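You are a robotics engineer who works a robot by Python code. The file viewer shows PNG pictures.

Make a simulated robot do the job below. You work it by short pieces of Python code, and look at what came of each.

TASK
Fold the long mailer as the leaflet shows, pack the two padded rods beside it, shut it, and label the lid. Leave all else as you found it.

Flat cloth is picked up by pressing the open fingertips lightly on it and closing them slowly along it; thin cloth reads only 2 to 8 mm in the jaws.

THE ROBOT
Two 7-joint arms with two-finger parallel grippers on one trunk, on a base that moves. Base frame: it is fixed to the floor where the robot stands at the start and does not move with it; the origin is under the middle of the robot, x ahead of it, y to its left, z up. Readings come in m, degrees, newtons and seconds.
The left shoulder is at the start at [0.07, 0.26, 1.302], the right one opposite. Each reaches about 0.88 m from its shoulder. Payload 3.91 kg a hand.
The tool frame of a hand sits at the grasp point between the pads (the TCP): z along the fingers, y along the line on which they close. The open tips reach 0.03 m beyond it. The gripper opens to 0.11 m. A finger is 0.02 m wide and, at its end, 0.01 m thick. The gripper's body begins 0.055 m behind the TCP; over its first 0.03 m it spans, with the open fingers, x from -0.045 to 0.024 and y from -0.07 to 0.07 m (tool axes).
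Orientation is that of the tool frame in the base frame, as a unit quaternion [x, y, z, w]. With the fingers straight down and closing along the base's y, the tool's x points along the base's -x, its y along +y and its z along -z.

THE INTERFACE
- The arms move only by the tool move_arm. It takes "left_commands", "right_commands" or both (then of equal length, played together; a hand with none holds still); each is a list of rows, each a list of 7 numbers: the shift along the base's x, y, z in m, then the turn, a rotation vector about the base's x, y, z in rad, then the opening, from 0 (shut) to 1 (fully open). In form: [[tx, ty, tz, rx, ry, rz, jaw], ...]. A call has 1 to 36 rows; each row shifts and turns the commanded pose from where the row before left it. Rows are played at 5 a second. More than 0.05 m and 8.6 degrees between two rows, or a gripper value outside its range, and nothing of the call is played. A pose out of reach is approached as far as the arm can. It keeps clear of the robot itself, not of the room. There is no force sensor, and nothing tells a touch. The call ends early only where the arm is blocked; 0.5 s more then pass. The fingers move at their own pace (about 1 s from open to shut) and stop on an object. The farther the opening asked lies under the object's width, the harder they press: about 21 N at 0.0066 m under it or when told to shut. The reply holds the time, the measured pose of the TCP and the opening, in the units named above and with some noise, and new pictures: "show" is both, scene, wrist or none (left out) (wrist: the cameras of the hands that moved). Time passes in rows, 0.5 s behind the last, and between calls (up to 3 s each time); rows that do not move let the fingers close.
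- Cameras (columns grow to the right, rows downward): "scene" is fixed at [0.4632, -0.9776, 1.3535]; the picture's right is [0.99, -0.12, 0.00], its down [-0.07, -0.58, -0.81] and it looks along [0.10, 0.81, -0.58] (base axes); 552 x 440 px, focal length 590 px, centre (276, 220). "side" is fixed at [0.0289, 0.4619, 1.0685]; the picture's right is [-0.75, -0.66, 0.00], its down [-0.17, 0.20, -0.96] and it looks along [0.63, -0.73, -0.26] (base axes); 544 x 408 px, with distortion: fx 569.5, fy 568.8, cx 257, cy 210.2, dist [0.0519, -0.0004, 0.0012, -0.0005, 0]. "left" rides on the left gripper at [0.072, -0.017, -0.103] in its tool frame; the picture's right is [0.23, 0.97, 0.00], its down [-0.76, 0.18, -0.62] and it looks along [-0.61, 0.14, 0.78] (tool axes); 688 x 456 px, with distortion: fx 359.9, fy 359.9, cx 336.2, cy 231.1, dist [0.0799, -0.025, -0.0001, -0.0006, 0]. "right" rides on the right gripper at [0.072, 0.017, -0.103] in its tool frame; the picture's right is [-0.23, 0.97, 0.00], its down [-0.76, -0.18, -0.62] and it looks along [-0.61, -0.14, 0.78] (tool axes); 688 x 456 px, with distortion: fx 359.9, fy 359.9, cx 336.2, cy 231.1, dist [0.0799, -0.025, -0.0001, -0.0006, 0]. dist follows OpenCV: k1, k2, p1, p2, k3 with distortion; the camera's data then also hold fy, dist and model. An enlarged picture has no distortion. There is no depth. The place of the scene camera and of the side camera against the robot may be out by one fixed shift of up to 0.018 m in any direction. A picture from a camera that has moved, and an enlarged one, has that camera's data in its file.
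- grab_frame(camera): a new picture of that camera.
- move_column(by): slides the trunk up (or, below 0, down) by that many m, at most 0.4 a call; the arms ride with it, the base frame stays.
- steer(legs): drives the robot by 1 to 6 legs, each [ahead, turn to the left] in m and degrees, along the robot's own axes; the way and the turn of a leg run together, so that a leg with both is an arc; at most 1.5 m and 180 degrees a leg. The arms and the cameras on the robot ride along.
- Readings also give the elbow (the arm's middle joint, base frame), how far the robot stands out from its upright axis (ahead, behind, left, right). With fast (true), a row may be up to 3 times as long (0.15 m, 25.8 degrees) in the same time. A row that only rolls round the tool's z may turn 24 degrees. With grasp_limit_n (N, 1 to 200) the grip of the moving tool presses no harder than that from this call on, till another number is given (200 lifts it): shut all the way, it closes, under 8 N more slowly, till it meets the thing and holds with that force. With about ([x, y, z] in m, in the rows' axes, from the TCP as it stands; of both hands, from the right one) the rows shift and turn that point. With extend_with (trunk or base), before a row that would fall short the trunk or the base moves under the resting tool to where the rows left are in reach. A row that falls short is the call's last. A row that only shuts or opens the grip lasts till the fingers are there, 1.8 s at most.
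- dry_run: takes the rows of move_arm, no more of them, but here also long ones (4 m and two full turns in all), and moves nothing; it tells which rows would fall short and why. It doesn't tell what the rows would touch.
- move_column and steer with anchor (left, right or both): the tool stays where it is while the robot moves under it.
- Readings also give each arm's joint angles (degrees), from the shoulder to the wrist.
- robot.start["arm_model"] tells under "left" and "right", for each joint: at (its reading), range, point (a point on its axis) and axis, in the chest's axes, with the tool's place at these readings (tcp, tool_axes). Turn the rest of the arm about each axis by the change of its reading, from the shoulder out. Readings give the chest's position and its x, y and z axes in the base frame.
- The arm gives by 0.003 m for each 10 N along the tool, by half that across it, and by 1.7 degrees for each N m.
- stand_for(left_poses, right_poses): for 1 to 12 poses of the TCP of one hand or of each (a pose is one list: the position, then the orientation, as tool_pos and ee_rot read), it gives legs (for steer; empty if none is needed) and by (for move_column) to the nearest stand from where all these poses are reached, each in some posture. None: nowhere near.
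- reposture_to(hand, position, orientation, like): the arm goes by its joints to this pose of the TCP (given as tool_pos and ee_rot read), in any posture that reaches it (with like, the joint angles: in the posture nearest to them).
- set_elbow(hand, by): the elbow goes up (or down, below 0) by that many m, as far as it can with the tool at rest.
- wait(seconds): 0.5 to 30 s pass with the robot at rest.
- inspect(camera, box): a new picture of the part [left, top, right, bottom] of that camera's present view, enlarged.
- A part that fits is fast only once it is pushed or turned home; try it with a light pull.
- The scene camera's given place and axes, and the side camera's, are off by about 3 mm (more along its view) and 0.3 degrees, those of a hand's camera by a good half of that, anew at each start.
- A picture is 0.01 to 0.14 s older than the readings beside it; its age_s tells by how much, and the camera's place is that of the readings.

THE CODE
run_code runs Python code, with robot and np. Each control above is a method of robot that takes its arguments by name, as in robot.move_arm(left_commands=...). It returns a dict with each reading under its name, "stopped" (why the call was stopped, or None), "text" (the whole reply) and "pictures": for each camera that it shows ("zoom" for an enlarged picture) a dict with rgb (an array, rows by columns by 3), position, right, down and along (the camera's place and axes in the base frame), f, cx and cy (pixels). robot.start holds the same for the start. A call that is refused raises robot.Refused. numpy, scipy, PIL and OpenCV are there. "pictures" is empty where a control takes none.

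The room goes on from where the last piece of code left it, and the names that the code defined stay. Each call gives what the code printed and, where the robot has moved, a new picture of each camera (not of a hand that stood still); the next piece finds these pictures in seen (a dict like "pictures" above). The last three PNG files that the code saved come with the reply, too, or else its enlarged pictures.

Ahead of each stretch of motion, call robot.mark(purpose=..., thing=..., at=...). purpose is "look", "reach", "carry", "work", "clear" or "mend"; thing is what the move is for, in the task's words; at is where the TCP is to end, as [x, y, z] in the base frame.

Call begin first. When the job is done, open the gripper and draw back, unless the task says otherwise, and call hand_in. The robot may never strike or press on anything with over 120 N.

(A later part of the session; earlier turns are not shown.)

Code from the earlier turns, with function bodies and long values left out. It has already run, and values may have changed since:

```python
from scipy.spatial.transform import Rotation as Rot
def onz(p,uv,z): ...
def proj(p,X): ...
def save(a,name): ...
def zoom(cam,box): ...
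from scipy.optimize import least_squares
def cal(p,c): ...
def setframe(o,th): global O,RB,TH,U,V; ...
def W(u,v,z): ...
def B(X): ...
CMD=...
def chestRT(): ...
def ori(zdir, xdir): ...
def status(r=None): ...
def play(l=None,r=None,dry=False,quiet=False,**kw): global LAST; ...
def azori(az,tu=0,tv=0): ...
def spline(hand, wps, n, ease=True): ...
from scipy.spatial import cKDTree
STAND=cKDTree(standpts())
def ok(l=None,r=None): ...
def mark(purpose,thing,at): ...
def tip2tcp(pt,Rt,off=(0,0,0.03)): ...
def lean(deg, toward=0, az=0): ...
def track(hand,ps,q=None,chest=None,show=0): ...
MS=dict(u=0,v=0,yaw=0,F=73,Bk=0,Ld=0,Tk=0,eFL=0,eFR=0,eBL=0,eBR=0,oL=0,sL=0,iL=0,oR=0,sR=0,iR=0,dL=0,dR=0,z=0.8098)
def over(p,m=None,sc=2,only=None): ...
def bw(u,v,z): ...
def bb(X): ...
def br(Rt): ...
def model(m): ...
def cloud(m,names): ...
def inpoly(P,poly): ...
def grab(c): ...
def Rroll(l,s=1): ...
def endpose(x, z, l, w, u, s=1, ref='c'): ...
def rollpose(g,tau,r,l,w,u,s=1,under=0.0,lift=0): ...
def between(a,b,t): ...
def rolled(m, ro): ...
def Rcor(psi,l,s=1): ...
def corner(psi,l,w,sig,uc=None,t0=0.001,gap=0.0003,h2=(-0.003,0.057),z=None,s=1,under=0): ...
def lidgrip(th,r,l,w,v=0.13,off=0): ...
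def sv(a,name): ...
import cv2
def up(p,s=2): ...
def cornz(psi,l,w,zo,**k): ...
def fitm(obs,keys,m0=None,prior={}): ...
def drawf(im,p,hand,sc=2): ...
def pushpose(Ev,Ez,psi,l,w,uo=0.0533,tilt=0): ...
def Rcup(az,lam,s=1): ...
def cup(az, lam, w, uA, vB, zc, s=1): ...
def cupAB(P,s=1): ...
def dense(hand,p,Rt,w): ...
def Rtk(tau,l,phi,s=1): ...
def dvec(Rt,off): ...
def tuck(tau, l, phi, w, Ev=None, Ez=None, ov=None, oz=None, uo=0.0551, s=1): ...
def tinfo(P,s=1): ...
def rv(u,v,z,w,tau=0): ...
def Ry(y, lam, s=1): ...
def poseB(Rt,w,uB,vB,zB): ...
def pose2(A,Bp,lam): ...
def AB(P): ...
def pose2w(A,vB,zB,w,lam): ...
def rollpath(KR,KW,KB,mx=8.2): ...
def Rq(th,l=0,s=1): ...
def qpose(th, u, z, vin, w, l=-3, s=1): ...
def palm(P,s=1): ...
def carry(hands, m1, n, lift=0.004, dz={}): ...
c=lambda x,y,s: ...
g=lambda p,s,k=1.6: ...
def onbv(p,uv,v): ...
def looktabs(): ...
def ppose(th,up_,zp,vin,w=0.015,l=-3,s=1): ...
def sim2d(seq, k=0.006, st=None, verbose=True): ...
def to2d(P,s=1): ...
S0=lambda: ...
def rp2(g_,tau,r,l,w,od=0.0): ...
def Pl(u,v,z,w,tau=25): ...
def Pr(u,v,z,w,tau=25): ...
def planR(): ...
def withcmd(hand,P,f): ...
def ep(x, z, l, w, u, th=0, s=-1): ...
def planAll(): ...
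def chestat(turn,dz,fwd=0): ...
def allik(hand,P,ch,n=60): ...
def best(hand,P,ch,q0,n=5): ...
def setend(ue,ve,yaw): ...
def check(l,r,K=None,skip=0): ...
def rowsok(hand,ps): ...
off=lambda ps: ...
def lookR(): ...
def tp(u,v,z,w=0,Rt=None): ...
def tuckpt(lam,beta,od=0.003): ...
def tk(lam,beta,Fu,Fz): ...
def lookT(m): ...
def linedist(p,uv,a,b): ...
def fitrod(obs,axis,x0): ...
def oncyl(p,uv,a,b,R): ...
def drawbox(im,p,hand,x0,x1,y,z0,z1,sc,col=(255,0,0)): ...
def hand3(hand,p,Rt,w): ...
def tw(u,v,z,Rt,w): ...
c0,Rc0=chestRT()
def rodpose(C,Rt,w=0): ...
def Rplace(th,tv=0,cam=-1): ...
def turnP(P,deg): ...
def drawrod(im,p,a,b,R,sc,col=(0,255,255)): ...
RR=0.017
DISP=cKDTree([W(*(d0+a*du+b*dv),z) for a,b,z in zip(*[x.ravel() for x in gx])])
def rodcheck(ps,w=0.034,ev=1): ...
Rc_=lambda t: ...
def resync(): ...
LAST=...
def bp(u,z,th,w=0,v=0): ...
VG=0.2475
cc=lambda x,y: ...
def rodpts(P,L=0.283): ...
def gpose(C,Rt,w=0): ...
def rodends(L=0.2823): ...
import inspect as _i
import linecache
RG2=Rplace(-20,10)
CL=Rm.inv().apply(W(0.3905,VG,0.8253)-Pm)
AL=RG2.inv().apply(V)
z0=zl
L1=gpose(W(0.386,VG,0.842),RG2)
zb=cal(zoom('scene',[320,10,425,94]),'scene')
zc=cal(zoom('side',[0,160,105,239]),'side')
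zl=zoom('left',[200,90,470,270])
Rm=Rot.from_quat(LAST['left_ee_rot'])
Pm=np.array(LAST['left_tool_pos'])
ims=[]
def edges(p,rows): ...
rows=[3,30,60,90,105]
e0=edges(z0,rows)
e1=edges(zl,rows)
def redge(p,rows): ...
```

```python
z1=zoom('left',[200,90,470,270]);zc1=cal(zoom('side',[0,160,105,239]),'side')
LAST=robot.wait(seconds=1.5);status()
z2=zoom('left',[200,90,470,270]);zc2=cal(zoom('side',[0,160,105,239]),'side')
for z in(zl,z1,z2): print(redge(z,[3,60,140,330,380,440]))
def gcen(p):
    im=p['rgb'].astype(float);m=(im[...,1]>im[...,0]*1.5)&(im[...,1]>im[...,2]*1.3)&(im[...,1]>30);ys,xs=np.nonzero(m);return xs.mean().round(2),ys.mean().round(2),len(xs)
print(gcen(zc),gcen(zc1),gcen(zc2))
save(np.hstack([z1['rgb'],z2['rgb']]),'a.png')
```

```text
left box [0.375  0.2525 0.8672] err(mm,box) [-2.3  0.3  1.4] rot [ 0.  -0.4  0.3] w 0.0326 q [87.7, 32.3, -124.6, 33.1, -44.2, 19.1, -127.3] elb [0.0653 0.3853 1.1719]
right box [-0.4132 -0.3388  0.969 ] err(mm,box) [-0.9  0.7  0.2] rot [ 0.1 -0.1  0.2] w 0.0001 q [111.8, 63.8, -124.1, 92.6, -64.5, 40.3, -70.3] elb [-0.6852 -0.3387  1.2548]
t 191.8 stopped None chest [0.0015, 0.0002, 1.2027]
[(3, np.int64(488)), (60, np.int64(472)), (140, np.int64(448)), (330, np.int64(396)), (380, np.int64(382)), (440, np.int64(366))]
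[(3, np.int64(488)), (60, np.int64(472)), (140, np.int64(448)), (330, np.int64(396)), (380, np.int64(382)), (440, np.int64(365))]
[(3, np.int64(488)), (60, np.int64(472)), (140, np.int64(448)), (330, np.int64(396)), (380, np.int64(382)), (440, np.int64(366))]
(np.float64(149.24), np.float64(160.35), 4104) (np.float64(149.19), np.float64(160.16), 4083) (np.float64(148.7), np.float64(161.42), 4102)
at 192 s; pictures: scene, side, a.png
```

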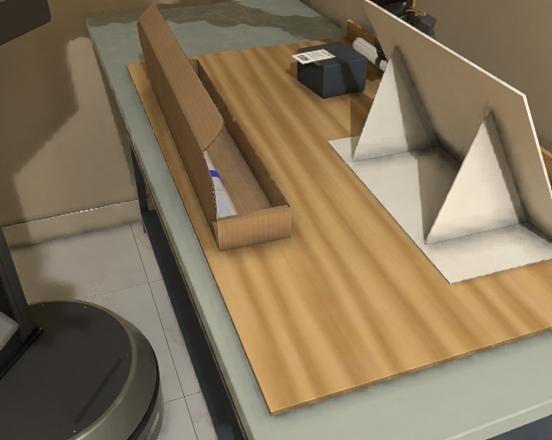

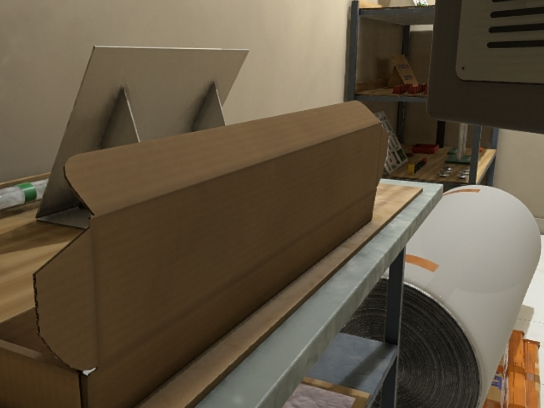

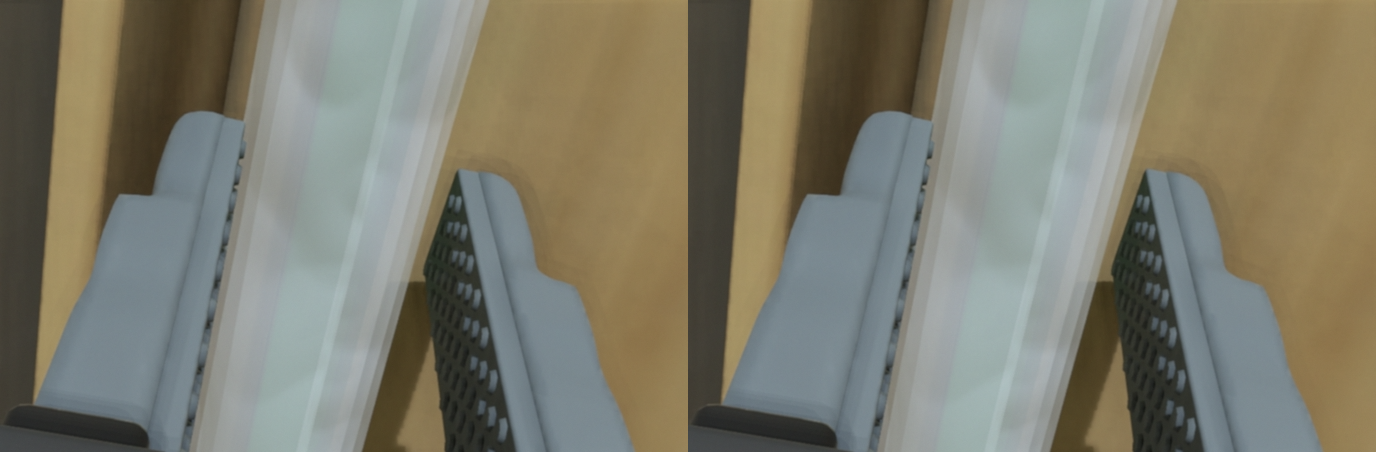

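```python
CL=CL+[0,0,0.006];print(CL)
BLU=np.array([bw(-0.024,v,0.8098+0.018) for v in np.linspace(-0.28,0.28,300)]);BLU=cKDTree(BLU)
LIDT=cloud(MS,['Ld','Tk']);FW=cloud(MS,['F'])
for uc in(0.008,0.012,0.016):
  for th in(6,9,12,15):
    out=[]
    for w in(0.033,0.039):
        P=gpose(bw(uc,0,0.8098+0.021),br(Rplace(th,10)),w);H=hand3('left',P[0],P[1],w);Hb=np.array([bb(x) for x in H])-[0,0,0.8098]
        m=(Hb[:,2]<0.054);out.append('w%.3f umax %.4f lid %.3f blue %.4f'%(w,Hb[m,0].max(),LIDT.query(H)[0].min(),BLU.query(H)[0].min()-0.017))
    print(uc,th,*out,sep=' | ')
```

```text
[0.0002 0.     0.0317]
0.008 | 6 | w0.033 umax 0.0441 lid 0.012 blue -0.0060 | w0.039 umax 0.0471 lid 0.012 blue -0.0083
0.008 | 9 | w0.033 umax 0.0460 lid 0.018 blue -0.0053 | w0.039 umax 0.0490 lid 0.018 blue -0.0073
0.008 | 12 | w0.033 umax 0.0481 lid 0.025 blue -0.0045 | w0.039 umax 0.0513 lid 0.025 blue -0.0062
0.008 | 15 | w0.033 umax 0.0505 lid 0.029 blue -0.0035 | w0.039 umax 0.0534 lid 0.029 blue -0.0050
0.012 | 6 | w0.033 umax 0.0481 lid 0.015 blue -0.0024 | w0.039 umax 0.0511 lid 0.015 blue -0.0050
0.012 | 9 | w0.033 umax 0.0500 lid 0.022 blue -0.0018 | w0.039 umax 0.0530 lid 0.022 blue -0.0042
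0.012 | 12 | w0.033 umax 0.0521 lid 0.028 blue -0.0011 | w0.039 umax 0.0553 lid 0.028 blue -0.0032
0.012 | 15 | w0.033 umax 0.0545 lid 0.033 blue -0.0003 | w0.039 umax 0.0574 lid 0.033 blue -0.0022
0.016 | 6 | w0.033 umax 0.0521 lid 0.019 blue 0.0008 | w0.039 umax 0.0551 lid 0.019 blue -0.0013
0.016 | 9 | w0.033 umax 0.0540 lid 0.026 blue 0.0019 | w0.039 umax 0.0570 lid 0.026 blue -0.0007
0.016 | 12 | w0.033 umax 0.0561 lid 0.030 blue 0.0025 | w0.039 umax 0.0593 lid 0.030 blue 0.0001
0.016 | 15 | w0.033 umax 0.0585 lid 0.036 blue 0.0032 | w0.039 umax 0.0614 lid 0.036 blue 0.0011
at 192 s; pictures: none, as the robot has not moved
```

```python
pre=gpose(bw(0.05,0,0.905),br(Rplace(10,10)))
cr=spline('left',[gpose(W(0.374,0.272,0.90),RG2),gpose(W(0.345,0.42,0.93),Rplace(-19,10)),gpose(W(0.25,0.462,0.93),Rplace(-12,10)),gpose(W(0.11,0.39,0.925),Rplace(1,10)),pre],19)
rodcheck(cr);print(rowsok('left',cr),track('left',cr,show=3)[:3]);ok(cr)
```

```text
1 [ 0.38  -0.025  0.878  0.38   0.541  0.878] rod: box 0.393 disp 0.054 stand 0.071 | hand: box 0.339 disp 0.059 stand 0.125
2 [ 0.373 -0.008  0.902  0.373  0.558  0.902] rod: box 0.387 disp 0.048 stand 0.076 | hand: box 0.340 disp 0.055 stand 0.141
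3 [0.368 0.026 0.914 0.368 0.592 0.914] rod: box 0.383 disp 0.048 stand 0.078 | hand: box 0.339 disp 0.041 stand 0.162
4 [0.364 0.07  0.922 0.364 0.636 0.922] rod: box 0.381 disp 0.049 stand 0.079 | hand: box 0.338 disp 0.046 stand 0.196
5 [0.357 0.113 0.928 0.357 0.679 0.928] rod: box 0.375 disp 0.047 stand 0.076 | hand: box 0.334 disp 0.050 stand 0.229
6 [0.342 0.139 0.93  0.342 0.705 0.93 ] rod: box 0.360 disp 0.039 stand 0.064 | hand: box 0.321 disp 0.046 stand 0.246
7 [0.31  0.157 0.93  0.31  0.723 0.93 ] rod: box 0.328 disp 0.028 stand 0.040 | hand: box 0.295 disp 0.039 stand 0.252
8 [0.269 0.174 0.93  0.269 0.74  0.93 ] rod: box 0.289 disp 0.028 stand 0.026 | hand: box 0.263 disp 0.044 stand 0.258
9 [0.234 0.18  0.93  0.234 0.746 0.93 ] rod: box 0.254 disp 0.028 stand 0.031 | hand: box 0.238 disp 0.048 stand 0.258
10 [0.196 0.169 0.929 0.196 0.735 0.929] rod: box 0.218 disp 0.027 stand 0.042 | hand: box 0.209 disp 0.047 stand 0.244
11 [0.159 0.146 0.927 0.159 0.712 0.927] rod: box 0.182 disp 0.025 stand 0.065 | hand: box 0.176 disp 0.044 stand 0.220
12 [0.125 0.12  0.926 0.125 0.686 0.926] rod: box 0.149 disp 0.031 stand 0.066 | hand: box 0.145 disp 0.041 stand 0.195
13 [0.097 0.095 0.924 0.097 0.661 0.924] rod: box 0.123 disp 0.049 stand 0.069 | hand: box 0.122 disp 0.052 stand 0.174
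14 [0.07  0.069 0.922 0.072 0.635 0.922] rod: box 0.100 disp 0.070 stand 0.084 | hand: box 0.100 disp 0.073 stand 0.156
15 [0.044 0.041 0.919 0.047 0.607 0.92 ] rod: box 0.078 disp 0.092 stand 0.106 | hand: box 0.080 disp 0.097 stand 0.141
16 [0.02  0.011 0.916 0.024 0.577 0.917] rod: box 0.058 disp 0.114 stand 0.128 | hand: box 0.065 disp 0.121 stand 0.132
17 [-0.003 -0.021  0.913  0.002  0.545  0.913] rod: box 0.042 disp 0.134 stand 0.149 | hand: box 0.055 disp 0.144 stand 0.128
18 [-0.023 -0.056  0.909 -0.017  0.51   0.909] rod: box 0.031 disp 0.152 stand 0.166 | hand: box 0.050 disp 0.161 stand 0.130
19 [-0.041 -0.094  0.905 -0.033  0.472  0.905] rod: box 0.026 disp 0.168 stand 0.181 | hand: box 0.041 disp 0.183 stand 0.140
1 [  94.   37. -123.   43.  -49.   15. -128.] 0.0 elb [0.07 0.42 1.21] stand 0.12
4 [ 104.   53. -123.   60.  -54.   11. -132.] 0.0 elb [0.06 0.52 1.25] stand 0.198
7 [ 112.   68. -124.   75.  -60.    7. -135.] 0.0 elb [0.03 0.61 1.25] stand 0.25
10 [ 119.   78. -123.   97.  -73.    5. -124.] 0.0 elb [-0.    0.67  1.24] stand 0.239
13 [ 116.   73. -121.  114.  -72.    8. -101.] 0.0 elb [0.01 0.64 1.25] stand 0.17
16 [ 111.   61. -119.  124.  -65.    7.  -80.] 0.0 elb [0.04 0.58 1.26] stand 0.135
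19 [ 105.   44. -115.  122.  -59.    7.  -65.] 0.0 elb [0.07 0.46 1.27] stand 0.127
(np.float64(0.0457), np.float64(3.3)) (np.float64(4.935118772825468e-05), np.float64(10.175119350209371), np.float64(10.102552497866782))
19 rows: every row is in reach
at 192 s; pictures: scene, side
```

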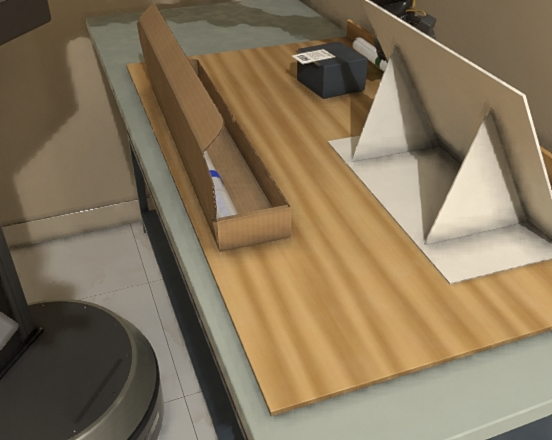

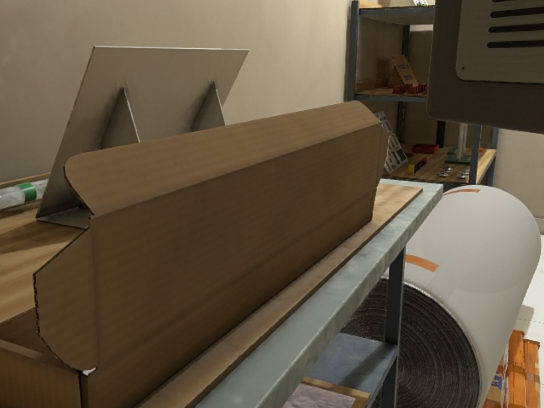

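```python
def eased(hand,wps,n,a=2.5):
    D=spline(hand,wps,400);t=np.arange(n)+0.5;v=np.minimum(1,np.minimum(t/a,(n-t)/a));s=np.cumsum(v)/v.sum()
    return [D[int(round(x*len(D)))-1] for x in s]
pre=gpose(bw(0.045,0,0.908),br(Rplace(10,10)))
cr=eased('left',[gpose(W(0.376,0.275,0.90),RG2),gpose(W(0.348,0.425,0.935),Rplace(-19,10)),gpose(W(0.25,0.47,0.936),Rplace(-12,10)),gpose(W(0.11,0.395,0.93),Rplace(1,10)),pre],23)
print(rowsok('left',cr),min(STAND.query(rodpts(P))[0].min() for P in cr)-RR,min(DISP.query(rodpts(P))[0].min() for P in cr)-RR)
if ok(cr):
    mark('carry','green padded rod',gpose(bw(0.009,0,0.831),br(Rplace(8,10)))[0]);play(cr)
    zs=cal(zoom('scene',[150,40,390,231]),'scene');save(drawrod(over(zs,MS,2,['F','oR','oL']),zs,*rodends(),RR,2,(255,0,255)),'a.png');print([np.round(bb(x)-[0,0,0.8098],4) for x in rodends()])
    z3=zoom('left',[200,90,470,270]);pl=grab('left');save(over(pl,MS,2,['F','Bk','oL']),'b.png')
```

```text
(np.float64(0.042), np.float64(3.1)) 0.034569245898406833 0.03104309339785221
23 rows: every row is in reach
left box [-0.0379  0.1954  0.9406] err(mm,box) [-1.5  0.8  1.9] rot [-0.2 -0.2  0.4] w 0.0326 q [105.0, 43.8, -113.4, 123.8, -59.9, 6.0, -62.7] elb [0.0637 0.461  1.2661]
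right box [-0.4131 -0.3387  0.969 ] err(mm,box) [-0.7  0.8  0.2] rot [ 0.1 -0.1  0.2] w 0.0001 q [112.0, 63.8, -124.1, 92.6, -64.7, 40.4, -70.3] elb [-0.6852 -0.3387  1.2548]
t 197.0 stopped None chest [0.001, -0.0001, 1.2004]
[array([ 0.0454, -0.2817,  0.1013]), array([0.0418, 0.2829, 0.0989])]
at 197 s; pictures: scene, left, side, a.png, b.png
```

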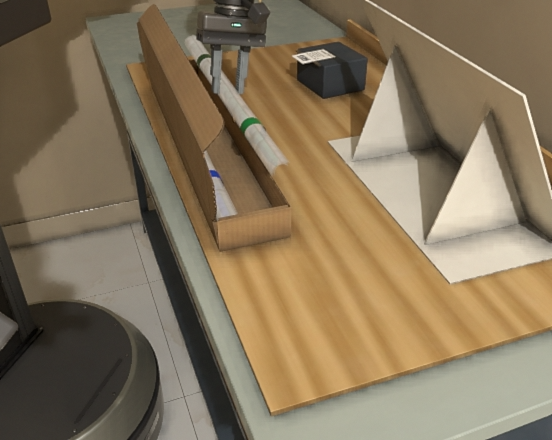

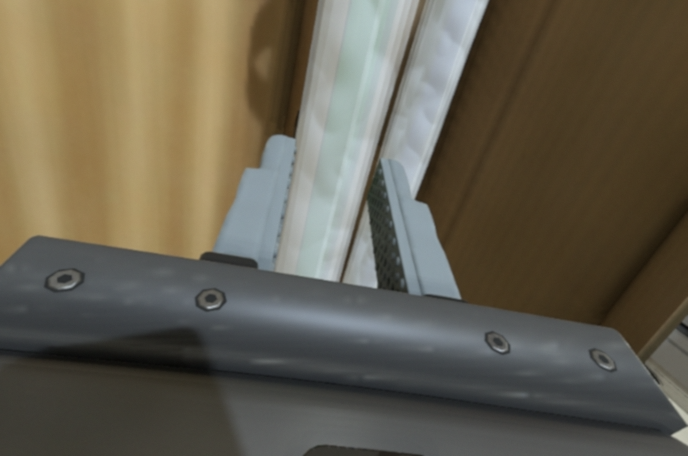

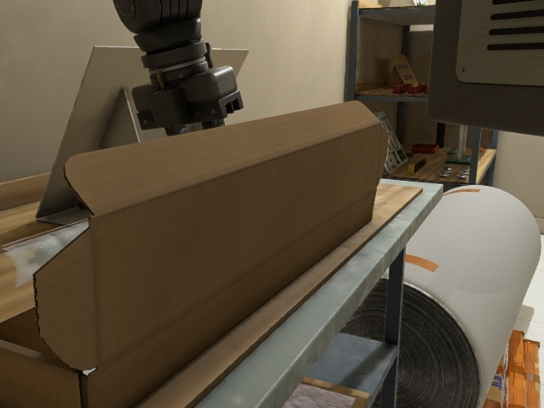

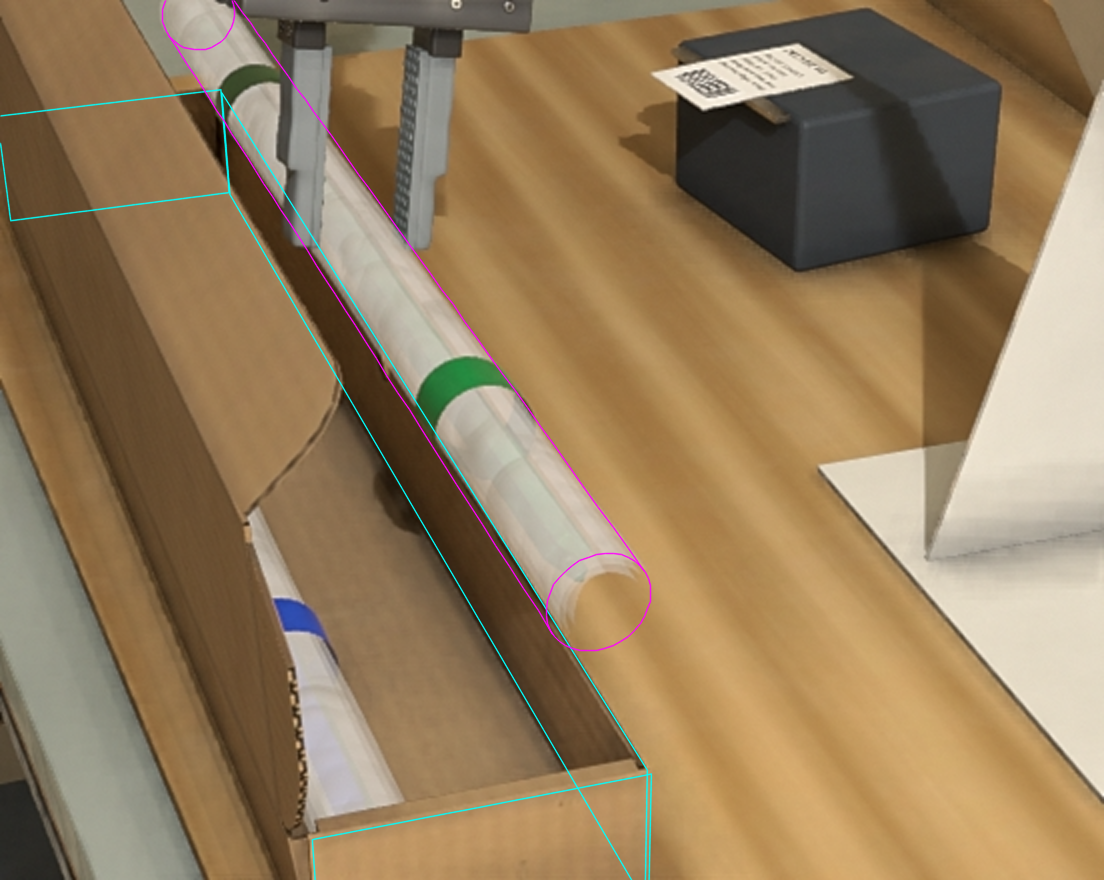

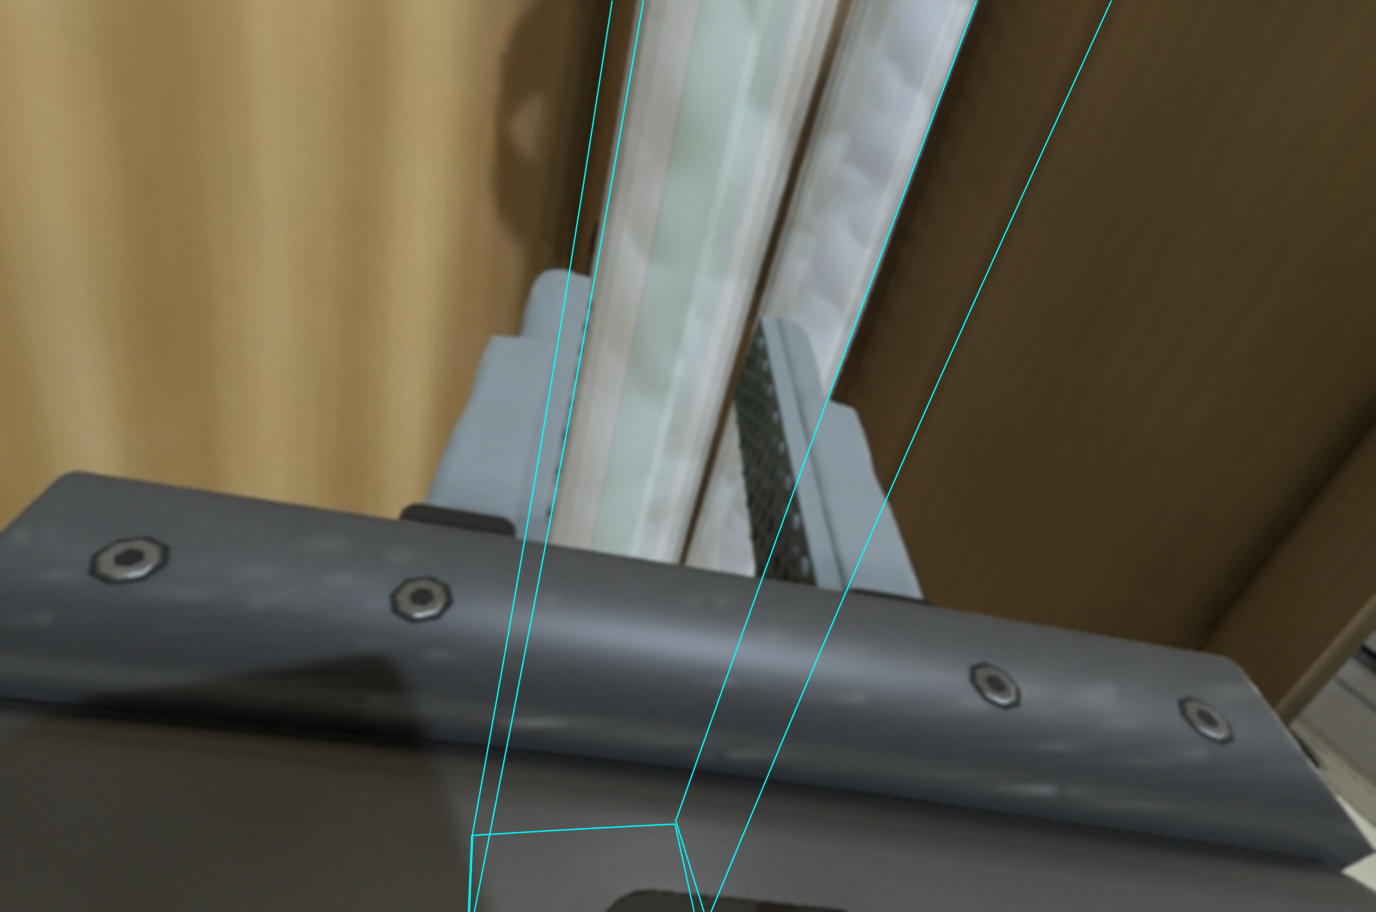

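```python
print(redge(z3,[3,60,140]))
xb=fitrod([(pl,(850/2,0)),(pl,(690/2,560/2)),(pl,(975/2,0)),(pl,(832/2,398/2))],'v',[-0.11,-0.11,0.017])
print(bb(W(xb[0]+(xb[1]-xb[0])*0.38,0.19,0.825)))
zc=cal(zoom('side',[0,190,160,310]),'side');zs2=cal(zoom('scene',[230,120,320,192]),'scene')
save(np.hstack([drawrod(up(zc,1.5),zc,*rodends(),RR,1.5)[:610],drawrod(up(zs2,1.5),zs2,*rodends(),RR,1.5)[:610]]),'a.png')
```

```text
[(3, np.int64(490)), (60, np.int64(473)), (140, np.int64(449))]
[-0.1136 -0.1152  0.0164] [-0.1  0.1 -0.1  0.1]
[-0.0274  0.      0.825 ]
at 197 s; pictures: a.png
```

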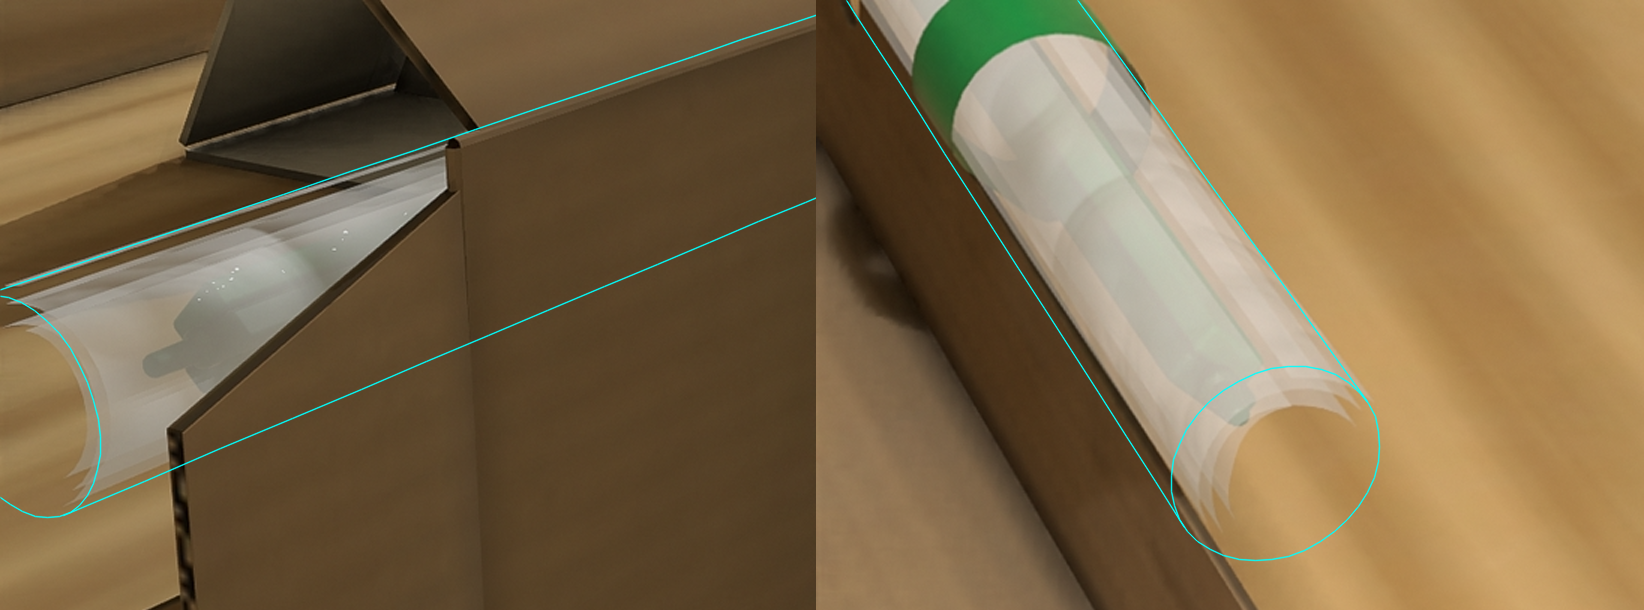

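```python
E_=np.array(LAST['left_tool_pos'])-CMD['left'][0];Ec=RB.apply([-0.0015,0.0005,0.0015])
Ry=Rot.from_rotvec([0,0,np.radians(-0.35)]);gp=lambda u,z,th,w=0:gpose(bw(u,0,0.8098+z)-Ec,Ry*br(Rplace(th,10)),w)
pl_=[gp(0.034,0.093,10),gp(0.018,0.077,9),gp(0.0115,0.052,8),gp(0.011,0.031,8),gp(0.011,0.021,8),gp(0.011,0.0175,8)]
rodcheck([(P[0]+Ec,P[1],0) for P in pl_],w=0.033);print(rowsok('left',pl_))
if ok(pl_):
    play(pl_);print([np.round(bb(x)-[0,0,0.8098],4) for x in rodends()])
    zs=cal(zoom('scene',[150,40,390,231]),'scene');save(drawrod(over(zs,MS,2,['F','oR','oL']),zs,*rodends(),RR,2,(255,0,255)),'a.png')
```

```text
1 [-0.058 -0.094  0.903 -0.047  0.472  0.903] rod: box 0.027 disp 0.182 stand 0.197 | hand: box 0.026 disp 0.194 stand 0.157
2 [-0.074 -0.094  0.887 -0.063  0.472  0.887] rod: box 0.014 disp 0.197 stand 0.207 | hand: box 0.011 disp 0.202 stand 0.177
3 [-0.081 -0.093  0.862 -0.07   0.472  0.862] rod: box 0.001 disp 0.204 stand 0.207 | hand: box 0.007 disp 0.201 stand 0.186
4 [-0.081 -0.093  0.841 -0.07   0.472  0.841] rod: box 0.001 disp 0.204 stand 0.203 | hand: box 0.007 disp 0.197 stand 0.185
5 [-0.081 -0.093  0.831 -0.07   0.472  0.831] rod: box 0.001 disp 0.204 stand 0.202 | hand: box 0.006 disp 0.195 stand 0.185
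6 [-0.081 -0.093  0.827 -0.07   0.472  0.827] rod: box 0.001 disp 0.204 stand 0.202 | hand: box 0.005 disp 0.195 stand 0.184
(np.float64(0.0259), np.float64(1.0))
6 rows: every row is in reach
left box [-0.0708  0.1959  0.8629] err(mm,box) [-0.9  1.4  6.2] rot [0.1 0.1 0.3] w 0.0326 q [93.7, 40.1, -115.3, 124.6, -56.4, -7.9, -62.4] elb [0.0708 0.4334 1.2077]
right box [-0.4139 -0.3395  0.9689] err(mm,box) [-1.6 -0.1  0.1] rot [ 0.1 -0.1  0.2] w 0.0001 q [112.0, 63.8, -124.1, 92.6, -64.6, 40.4, -70.3] elb [-0.6852 -0.3387  1.2548]
t 198.4 stopped None chest [-0.0009, -0.0008, 1.201]
[array([ 0.0111, -0.2814,  0.022 ]), array([0.0121, 0.2832, 0.0225])]
at 198 s; pictures: scene, left, side, a.png
```

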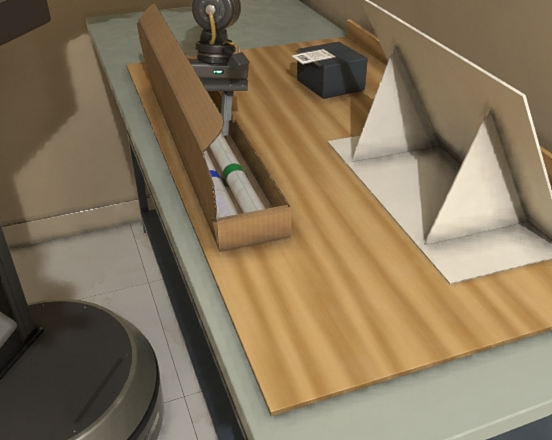

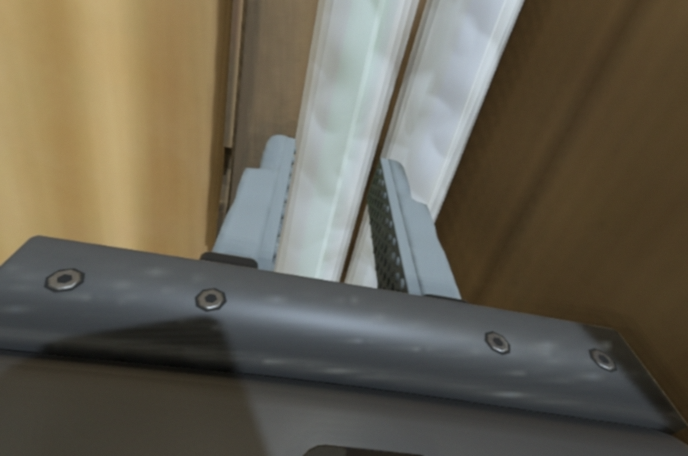

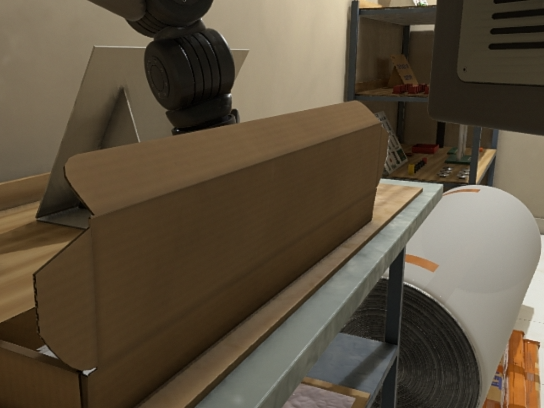

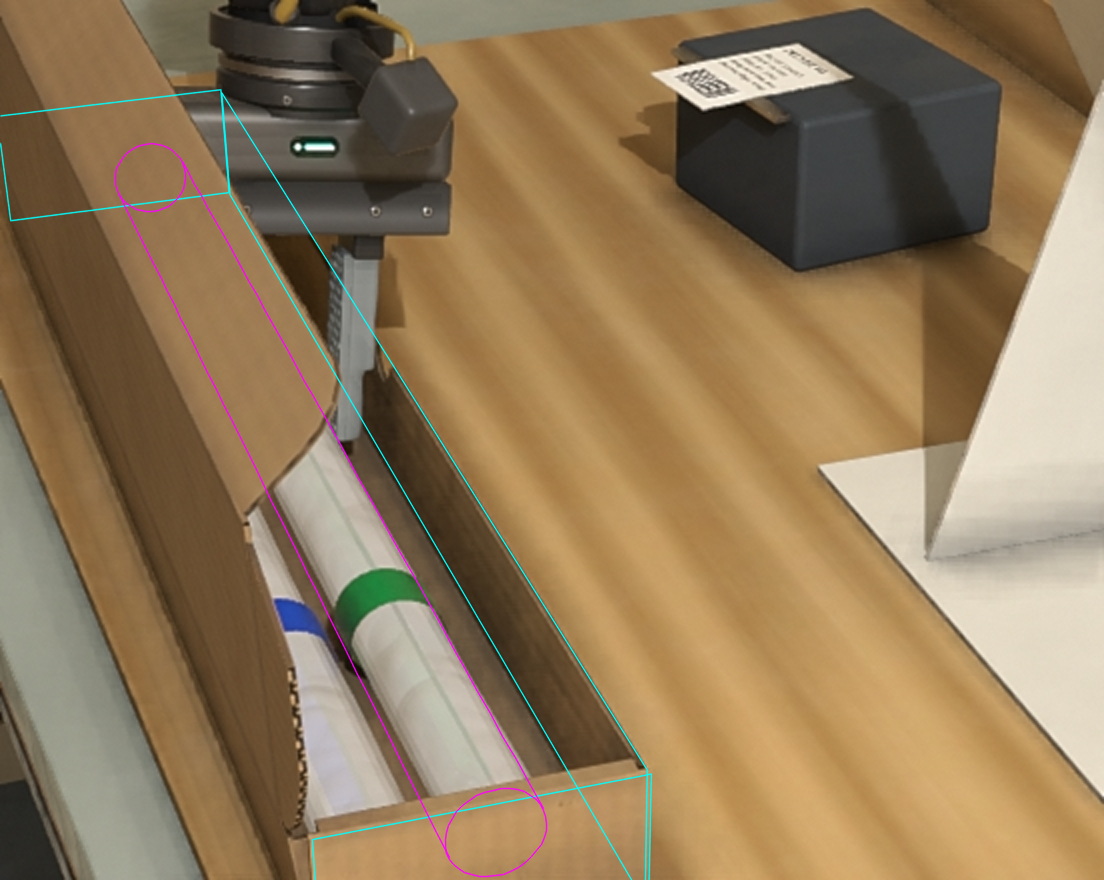

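```python
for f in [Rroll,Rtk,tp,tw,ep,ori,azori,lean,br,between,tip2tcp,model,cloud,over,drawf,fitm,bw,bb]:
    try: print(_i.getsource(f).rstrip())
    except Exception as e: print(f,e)
print(MS,c0,Rc0.as_quat(),chestRT())
```

```text
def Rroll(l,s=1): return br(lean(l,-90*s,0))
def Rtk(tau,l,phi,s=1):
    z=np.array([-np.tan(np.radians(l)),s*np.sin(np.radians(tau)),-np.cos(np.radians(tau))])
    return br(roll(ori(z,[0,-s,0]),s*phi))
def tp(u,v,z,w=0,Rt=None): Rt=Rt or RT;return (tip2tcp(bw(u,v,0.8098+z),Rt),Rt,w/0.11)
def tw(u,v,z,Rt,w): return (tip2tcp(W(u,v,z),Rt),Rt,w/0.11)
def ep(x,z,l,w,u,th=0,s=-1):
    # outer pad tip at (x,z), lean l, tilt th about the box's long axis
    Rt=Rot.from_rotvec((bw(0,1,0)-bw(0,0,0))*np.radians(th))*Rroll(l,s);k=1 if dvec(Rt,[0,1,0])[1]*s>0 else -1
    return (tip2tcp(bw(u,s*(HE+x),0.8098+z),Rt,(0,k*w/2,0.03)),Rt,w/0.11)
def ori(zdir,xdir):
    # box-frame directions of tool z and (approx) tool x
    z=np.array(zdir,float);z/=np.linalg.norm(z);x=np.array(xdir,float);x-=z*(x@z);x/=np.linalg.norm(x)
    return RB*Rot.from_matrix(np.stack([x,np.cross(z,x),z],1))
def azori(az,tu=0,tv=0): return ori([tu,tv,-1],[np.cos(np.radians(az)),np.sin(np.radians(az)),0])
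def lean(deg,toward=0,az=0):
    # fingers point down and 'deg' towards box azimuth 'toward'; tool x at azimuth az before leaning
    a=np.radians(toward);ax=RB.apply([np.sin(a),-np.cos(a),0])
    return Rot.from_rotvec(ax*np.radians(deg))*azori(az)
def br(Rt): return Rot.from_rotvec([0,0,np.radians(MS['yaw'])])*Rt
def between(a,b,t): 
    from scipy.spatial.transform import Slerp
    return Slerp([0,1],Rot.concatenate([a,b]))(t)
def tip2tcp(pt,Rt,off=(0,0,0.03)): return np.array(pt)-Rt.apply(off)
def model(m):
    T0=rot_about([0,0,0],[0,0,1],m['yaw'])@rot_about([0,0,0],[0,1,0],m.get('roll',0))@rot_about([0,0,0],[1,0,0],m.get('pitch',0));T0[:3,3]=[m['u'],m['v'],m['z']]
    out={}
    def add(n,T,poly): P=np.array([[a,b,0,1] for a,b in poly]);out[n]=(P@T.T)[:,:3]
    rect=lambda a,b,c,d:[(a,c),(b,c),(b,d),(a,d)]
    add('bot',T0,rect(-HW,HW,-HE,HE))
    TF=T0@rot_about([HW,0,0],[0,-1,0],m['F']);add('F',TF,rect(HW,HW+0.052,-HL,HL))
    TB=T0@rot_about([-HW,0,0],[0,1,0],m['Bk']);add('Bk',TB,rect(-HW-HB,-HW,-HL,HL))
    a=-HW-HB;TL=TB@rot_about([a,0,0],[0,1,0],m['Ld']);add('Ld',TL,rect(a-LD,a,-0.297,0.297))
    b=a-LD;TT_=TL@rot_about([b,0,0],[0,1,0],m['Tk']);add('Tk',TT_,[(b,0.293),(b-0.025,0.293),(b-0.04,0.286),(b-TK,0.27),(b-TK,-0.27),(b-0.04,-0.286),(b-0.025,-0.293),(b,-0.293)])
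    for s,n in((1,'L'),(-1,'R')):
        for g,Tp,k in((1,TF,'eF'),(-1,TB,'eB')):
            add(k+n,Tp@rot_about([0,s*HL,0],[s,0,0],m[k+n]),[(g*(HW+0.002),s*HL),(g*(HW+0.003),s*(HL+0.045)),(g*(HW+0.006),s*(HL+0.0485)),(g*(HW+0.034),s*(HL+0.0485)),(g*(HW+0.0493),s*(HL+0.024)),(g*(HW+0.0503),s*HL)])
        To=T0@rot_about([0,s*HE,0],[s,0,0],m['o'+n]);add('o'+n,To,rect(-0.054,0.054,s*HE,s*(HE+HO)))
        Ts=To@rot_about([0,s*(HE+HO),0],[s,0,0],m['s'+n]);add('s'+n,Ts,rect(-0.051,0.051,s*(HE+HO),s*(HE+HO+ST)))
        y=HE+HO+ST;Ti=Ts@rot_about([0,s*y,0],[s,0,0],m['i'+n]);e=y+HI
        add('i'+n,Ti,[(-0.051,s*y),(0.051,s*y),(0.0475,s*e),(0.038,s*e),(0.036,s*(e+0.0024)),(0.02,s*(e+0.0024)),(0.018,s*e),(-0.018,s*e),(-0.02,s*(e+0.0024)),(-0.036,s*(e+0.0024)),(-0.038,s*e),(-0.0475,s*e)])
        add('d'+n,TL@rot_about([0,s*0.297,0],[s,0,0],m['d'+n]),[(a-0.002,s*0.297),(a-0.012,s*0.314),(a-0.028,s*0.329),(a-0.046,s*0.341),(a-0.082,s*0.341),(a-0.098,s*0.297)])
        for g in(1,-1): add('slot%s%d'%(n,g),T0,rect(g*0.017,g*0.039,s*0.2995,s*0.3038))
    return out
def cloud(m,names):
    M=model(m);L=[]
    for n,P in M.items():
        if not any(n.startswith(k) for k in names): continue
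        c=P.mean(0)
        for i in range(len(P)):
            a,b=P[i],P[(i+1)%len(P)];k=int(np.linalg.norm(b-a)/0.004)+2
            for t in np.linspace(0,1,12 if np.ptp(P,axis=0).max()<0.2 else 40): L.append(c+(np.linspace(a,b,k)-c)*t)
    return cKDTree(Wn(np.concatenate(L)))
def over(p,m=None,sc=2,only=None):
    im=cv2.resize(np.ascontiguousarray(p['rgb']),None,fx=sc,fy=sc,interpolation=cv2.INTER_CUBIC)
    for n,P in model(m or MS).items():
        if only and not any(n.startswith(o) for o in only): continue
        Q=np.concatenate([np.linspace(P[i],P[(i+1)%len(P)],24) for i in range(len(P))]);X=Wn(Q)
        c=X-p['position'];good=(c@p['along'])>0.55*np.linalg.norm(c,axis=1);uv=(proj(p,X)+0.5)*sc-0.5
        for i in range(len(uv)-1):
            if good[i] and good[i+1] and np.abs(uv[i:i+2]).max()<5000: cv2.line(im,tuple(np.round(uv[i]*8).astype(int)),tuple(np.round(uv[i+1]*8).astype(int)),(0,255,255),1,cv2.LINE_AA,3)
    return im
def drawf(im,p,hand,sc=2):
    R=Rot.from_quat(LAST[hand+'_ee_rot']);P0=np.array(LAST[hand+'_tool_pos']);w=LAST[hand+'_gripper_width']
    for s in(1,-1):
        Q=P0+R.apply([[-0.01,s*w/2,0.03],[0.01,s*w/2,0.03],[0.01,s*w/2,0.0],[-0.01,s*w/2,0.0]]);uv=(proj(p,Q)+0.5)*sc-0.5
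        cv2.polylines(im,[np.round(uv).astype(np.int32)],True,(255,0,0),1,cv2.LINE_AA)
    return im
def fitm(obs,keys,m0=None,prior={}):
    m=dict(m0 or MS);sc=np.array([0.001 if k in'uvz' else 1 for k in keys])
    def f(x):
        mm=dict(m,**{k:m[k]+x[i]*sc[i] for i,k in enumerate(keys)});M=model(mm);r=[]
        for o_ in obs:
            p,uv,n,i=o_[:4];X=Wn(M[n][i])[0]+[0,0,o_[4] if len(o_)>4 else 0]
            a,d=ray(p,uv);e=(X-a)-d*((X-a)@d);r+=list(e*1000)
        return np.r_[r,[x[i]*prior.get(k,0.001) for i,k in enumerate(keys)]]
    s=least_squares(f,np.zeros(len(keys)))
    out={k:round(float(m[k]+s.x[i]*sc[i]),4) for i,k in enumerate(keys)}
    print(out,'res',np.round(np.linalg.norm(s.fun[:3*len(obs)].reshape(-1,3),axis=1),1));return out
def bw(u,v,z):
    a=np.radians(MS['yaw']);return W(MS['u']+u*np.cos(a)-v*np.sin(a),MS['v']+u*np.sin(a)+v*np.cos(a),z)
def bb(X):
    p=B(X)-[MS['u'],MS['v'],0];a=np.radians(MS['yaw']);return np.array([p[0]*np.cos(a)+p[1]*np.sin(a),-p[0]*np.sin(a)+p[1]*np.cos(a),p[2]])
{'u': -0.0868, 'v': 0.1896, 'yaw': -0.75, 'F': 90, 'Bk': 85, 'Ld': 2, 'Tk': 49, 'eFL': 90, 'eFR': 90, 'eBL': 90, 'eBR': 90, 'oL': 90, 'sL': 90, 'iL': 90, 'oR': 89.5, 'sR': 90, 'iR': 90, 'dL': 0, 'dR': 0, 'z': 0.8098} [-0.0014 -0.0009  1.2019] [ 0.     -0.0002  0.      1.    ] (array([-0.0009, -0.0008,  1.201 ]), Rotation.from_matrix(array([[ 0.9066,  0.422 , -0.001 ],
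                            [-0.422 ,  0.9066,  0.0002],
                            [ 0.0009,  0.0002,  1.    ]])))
at 198 s; pictures: none, as the robot has not moved
```

```python
zD=cal(zoom('scene',[282,34,374,107]),'scene'); print(zD['rgb'].shape); save(g(zD,2.5,1.3),'a.png')
```

```text
(440, 552, 3)
at 198 s; pictures: a.png
```

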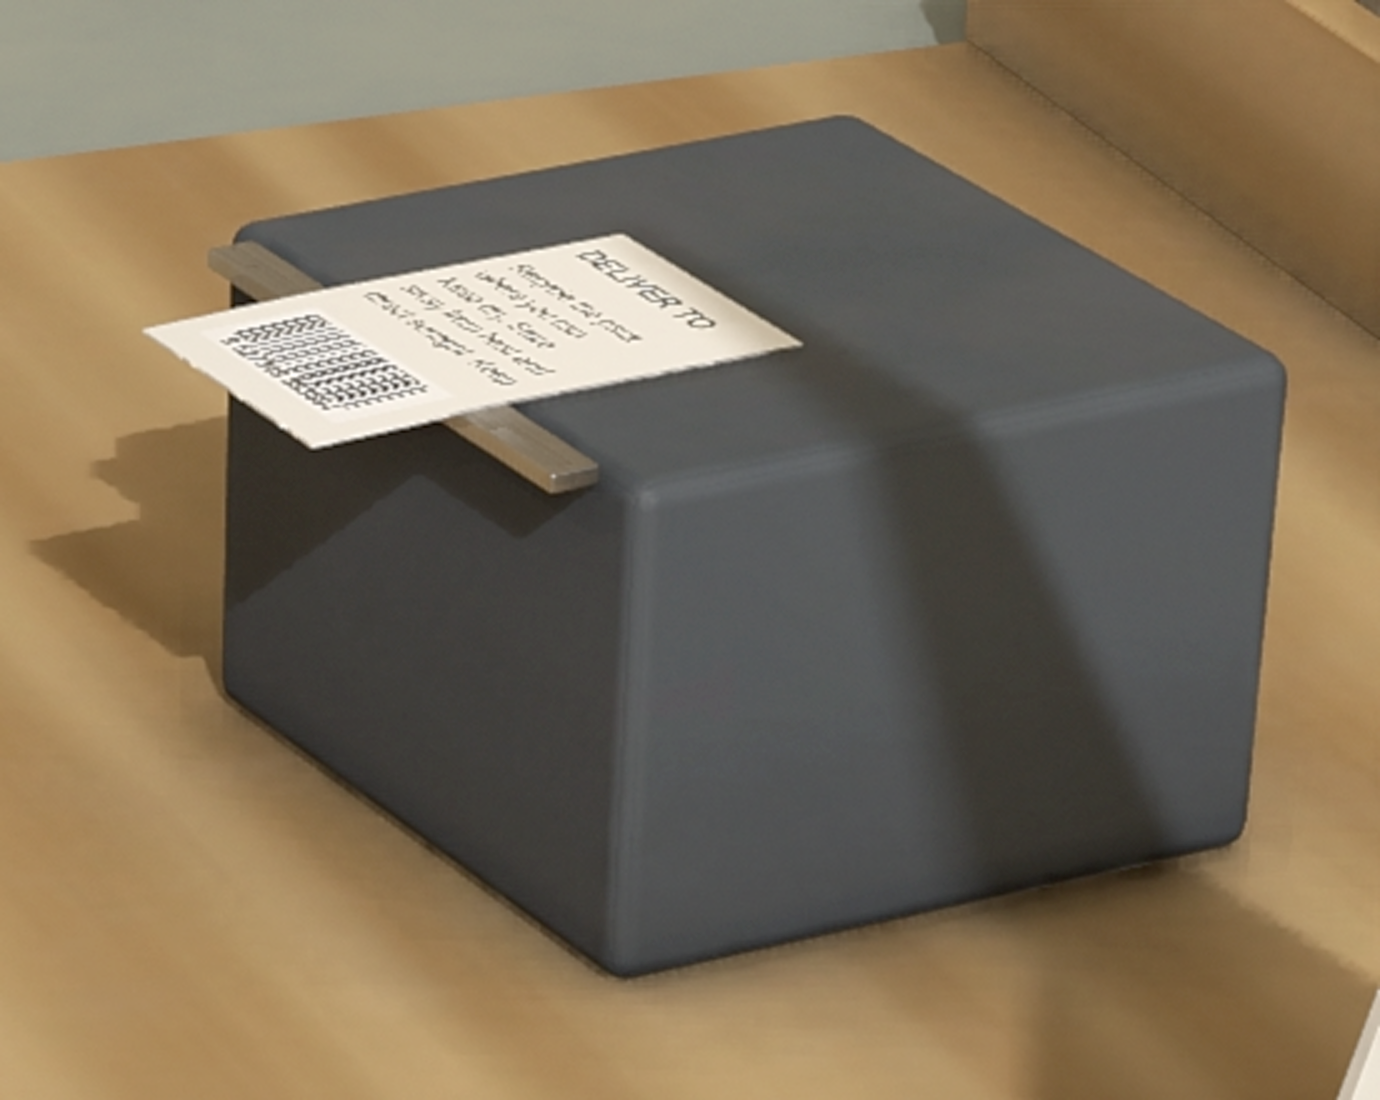

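```python
cz=lambda x,y:c(x,y,2.5)
foot=[(220,697),(620,985),(1246,846)];top=[(230,226),(636,494),(1290,360),(846,110)]
def dbox(x):
    a=np.radians(x[2]);e1=np.array([np.cos(a),np.sin(a)]);e2=np.array([-np.sin(a),np.cos(a)]);o=x[:2]
    P=[o+x[4]*e2,o,o+x[3]*e1,o+x[3]*e1+x[4]*e2];return [W(*p,0.8085) for p in P[:3]]+[W(*p,x[5]) for p in P]
s=least_squares(lambda x:(proj(zD,np.array(dbox(x)))-np.array([cz(*p) for p in foot+top])).ravel(),[0.2,0.313,9,0.11,0.12,0.88]);print(s.x,np.round(s.fun,1));XD=s.x
lab=[(141,330),(314,449),(804,345),(623,233)]
for z in(XD[5],XD[5]+0.002,XD[5]+0.004):
    Q=np.array([B(onz(zD,cz(*p),z)) for p in lab]);print(np.round(Q,4).tolist(),np.round(np.linalg.norm(Q-np.roll(Q,1,0),axis=1),4))
print('bar',[np.round(B(onz(zD,cz(*p),XD[5])),4) for p in((208,248),(553,476),(598,466))])
```

```text
[0.1994 0.3148 7.8488 0.1079 0.1183 0.882 ] [-0.6 -0.1 -1.3  0.3 -0.6 -0.3 -0.6 -0.2  2.1 -1.  -0.1  0.7  0.9  0.7]
[[0.1558, 0.3958, 0.882], [0.1624, 0.3445, 0.882], [0.2435, 0.3585, 0.882], [0.237, 0.4094, 0.882]] [0.0823 0.0518 0.0823 0.0513]
[[0.1539, 0.3908, 0.884], [0.1604, 0.3396, 0.884], [0.2412, 0.3537, 0.884], [0.2347, 0.4043, 0.884]] [0.0819 0.0515 0.0819 0.051 ]
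[[0.152, 0.3857, 0.886], [0.1585, 0.3348, 0.886], [0.2388, 0.3488, 0.886], [0.2324, 0.3992, 0.886]] [0.0815 0.0513 0.0816 0.0508]
bar [array([0.1769, 0.4239, 0.882 ]), array([0.19 , 0.324, 0.882]), array([0.1974, 0.3254, 0.882 ])]
at 198 s; pictures: none, as the robot has not moved
```

```python
gx=np.meshgrid(np.linspace(0,1,30),np.linspace(0,1,30),np.linspace(0.81,XD[5],16));a_=np.radians(XD[2]);e1=np.array([np.cos(a_),np.sin(a_)]);e2=np.array([-np.sin(a_),np.cos(a_)])
DISP=cKDTree([W(*(XD[:2]+a*XD[3]*e1+b*XD[4]*e2),z) for a,b,z in zip(*[x.ravel() for x in gx])]+[W(*(XD[:2]-a*e1+b*e2),XD[5]) for a in(0.004,0.008) for b in np.linspace(0.009,0.109,30)])
def RV(s,l=22,rho=22,tu=0):
    l=np.radians(l);rho=np.radians(rho);z=np.array([0,-s*np.sin(l),-np.cos(l)]);x=np.sin(rho)*np.array([1,0,0])+np.cos(rho)*np.array([0,-s*np.cos(l),np.sin(l)])
    Rt=Rot.from_rotvec(np.radians(tu)*np.array([0,-1,0]));return br(ori(Rt.apply(z),Rt.apply(x)))
def lidpt(phi,a,d,hu=-0.0583,hz=0.0518): p=np.radians(phi);return hu+a*np.cos(p)+d*np.sin(p),hz+a*np.sin(p)-d*np.cos(p)
def vp(s,u,v,z,w,Rt,t=0.0):
    # corner of finger A (the one on the +u side): pad face, inboard side, tip; t = shift into the finger
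    k=1 if (Rt.apply([0,1,0])@U)>0 else -1
    return (bw(u,s*v,0.8098+z)-Rt.apply([0.01,k*(w/2+t),0.03]),Rt,w/0.11)
def st1(s,Rt,w=0.044):
    P=[]
    for be in(0,45,90): u,z=lidpt(90,0.074,0.044*np.sin(np.radians(be)));P.append(vp(s,u,0.297+0.044*np.cos(np.radians(be)),z,w,Rt))
    for ph in(60,35): u,z=lidpt(ph,0.074,0.034);P.append(vp(s,u,0.297,z,w,Rt))
    return P
qR=np.array(LAST['right_joint angles']);qL=np.array(LAST['left_joint angles'])
for turn in(-10,0,12):
  for dz in(0.0,0.1,0.2):
    ch=chestat(turn,dz);o=[]
    for h,s,q0 in(('left',1,qL),('right',-1,qR)):
        ms=[];q=q0
        for P in st1(s,RV(s)): q,m=best(h,P,ch,q);ms.append(round(m))
        o.append((ms,np.round(q).astype(int).tolist()))
    print(turn,dz,o)
```

```text
-10 0.0 [([-60, -45, -45, 1, 6], [-41, 131, -16, 138, -1, -7, -91]), ([26, 27, 28, 29, 30], [98, 31, -117, 88, -54, 26, -120])]
-10 0.1 [([-4, 4, 4, 9, -38], [-57, 116, 1, 129, -11, -12, -99]), ([29, 30, 31, 31, 32], [86, 29, -115, 78, -51, 21, -127])]
-10 0.2 [([13, 16, 17, 24, 32], [4, 65, -38, 112, -51, -19, -119]), ([33, 33, 33, 34, 34], [72, 24, -112, 62, -50, 19, -138])]
0 0.0 [([-43, -26, 1, 7, 12], [90, 68, -104, 132, -59, -3, -85]), ([23, 24, 26, 27, 29], [100, 48, -118, 99, -55, 20, -117])]
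0 0.1 [([4, 8, 9, 16, 22], [52, 65, -75, 122, -60, -13, -100]), ([28, 29, 30, 32, 33], [84, 46, -112, 90, -51, 14, -124])]
0 0.2 [([17, 21, 22, 30, 37], [43, 60, -80, 107, -47, -15, -114]), ([34, 35, 35, 35, 37], [71, 40, -110, 76, -46, 13, -133])]
12 0.0 [([4, 9, 11, 17, 22], [88, 50, -99, 122, -61, 1, -88]), ([13, 17, 20, 23, 26], [103, 68, -119, 110, -58, 15, -116])]
12 0.1 [([11, 17, 18, 25, 31], [77, 48, -105, 113, -51, -6, -99]), ([26, 28, 29, 32, 34], [83, 65, -113, 102, -49, 10, -123])]
12 0.2 [([24, 29, 30, 38, 41], [64, 43, -105, 99, -43, -8, -111]), ([38, 38, 38, 39, 41], [65, 59, -106, 88, -42, 8, -131])]
at 198 s; pictures: none, as the robot has not moved
```

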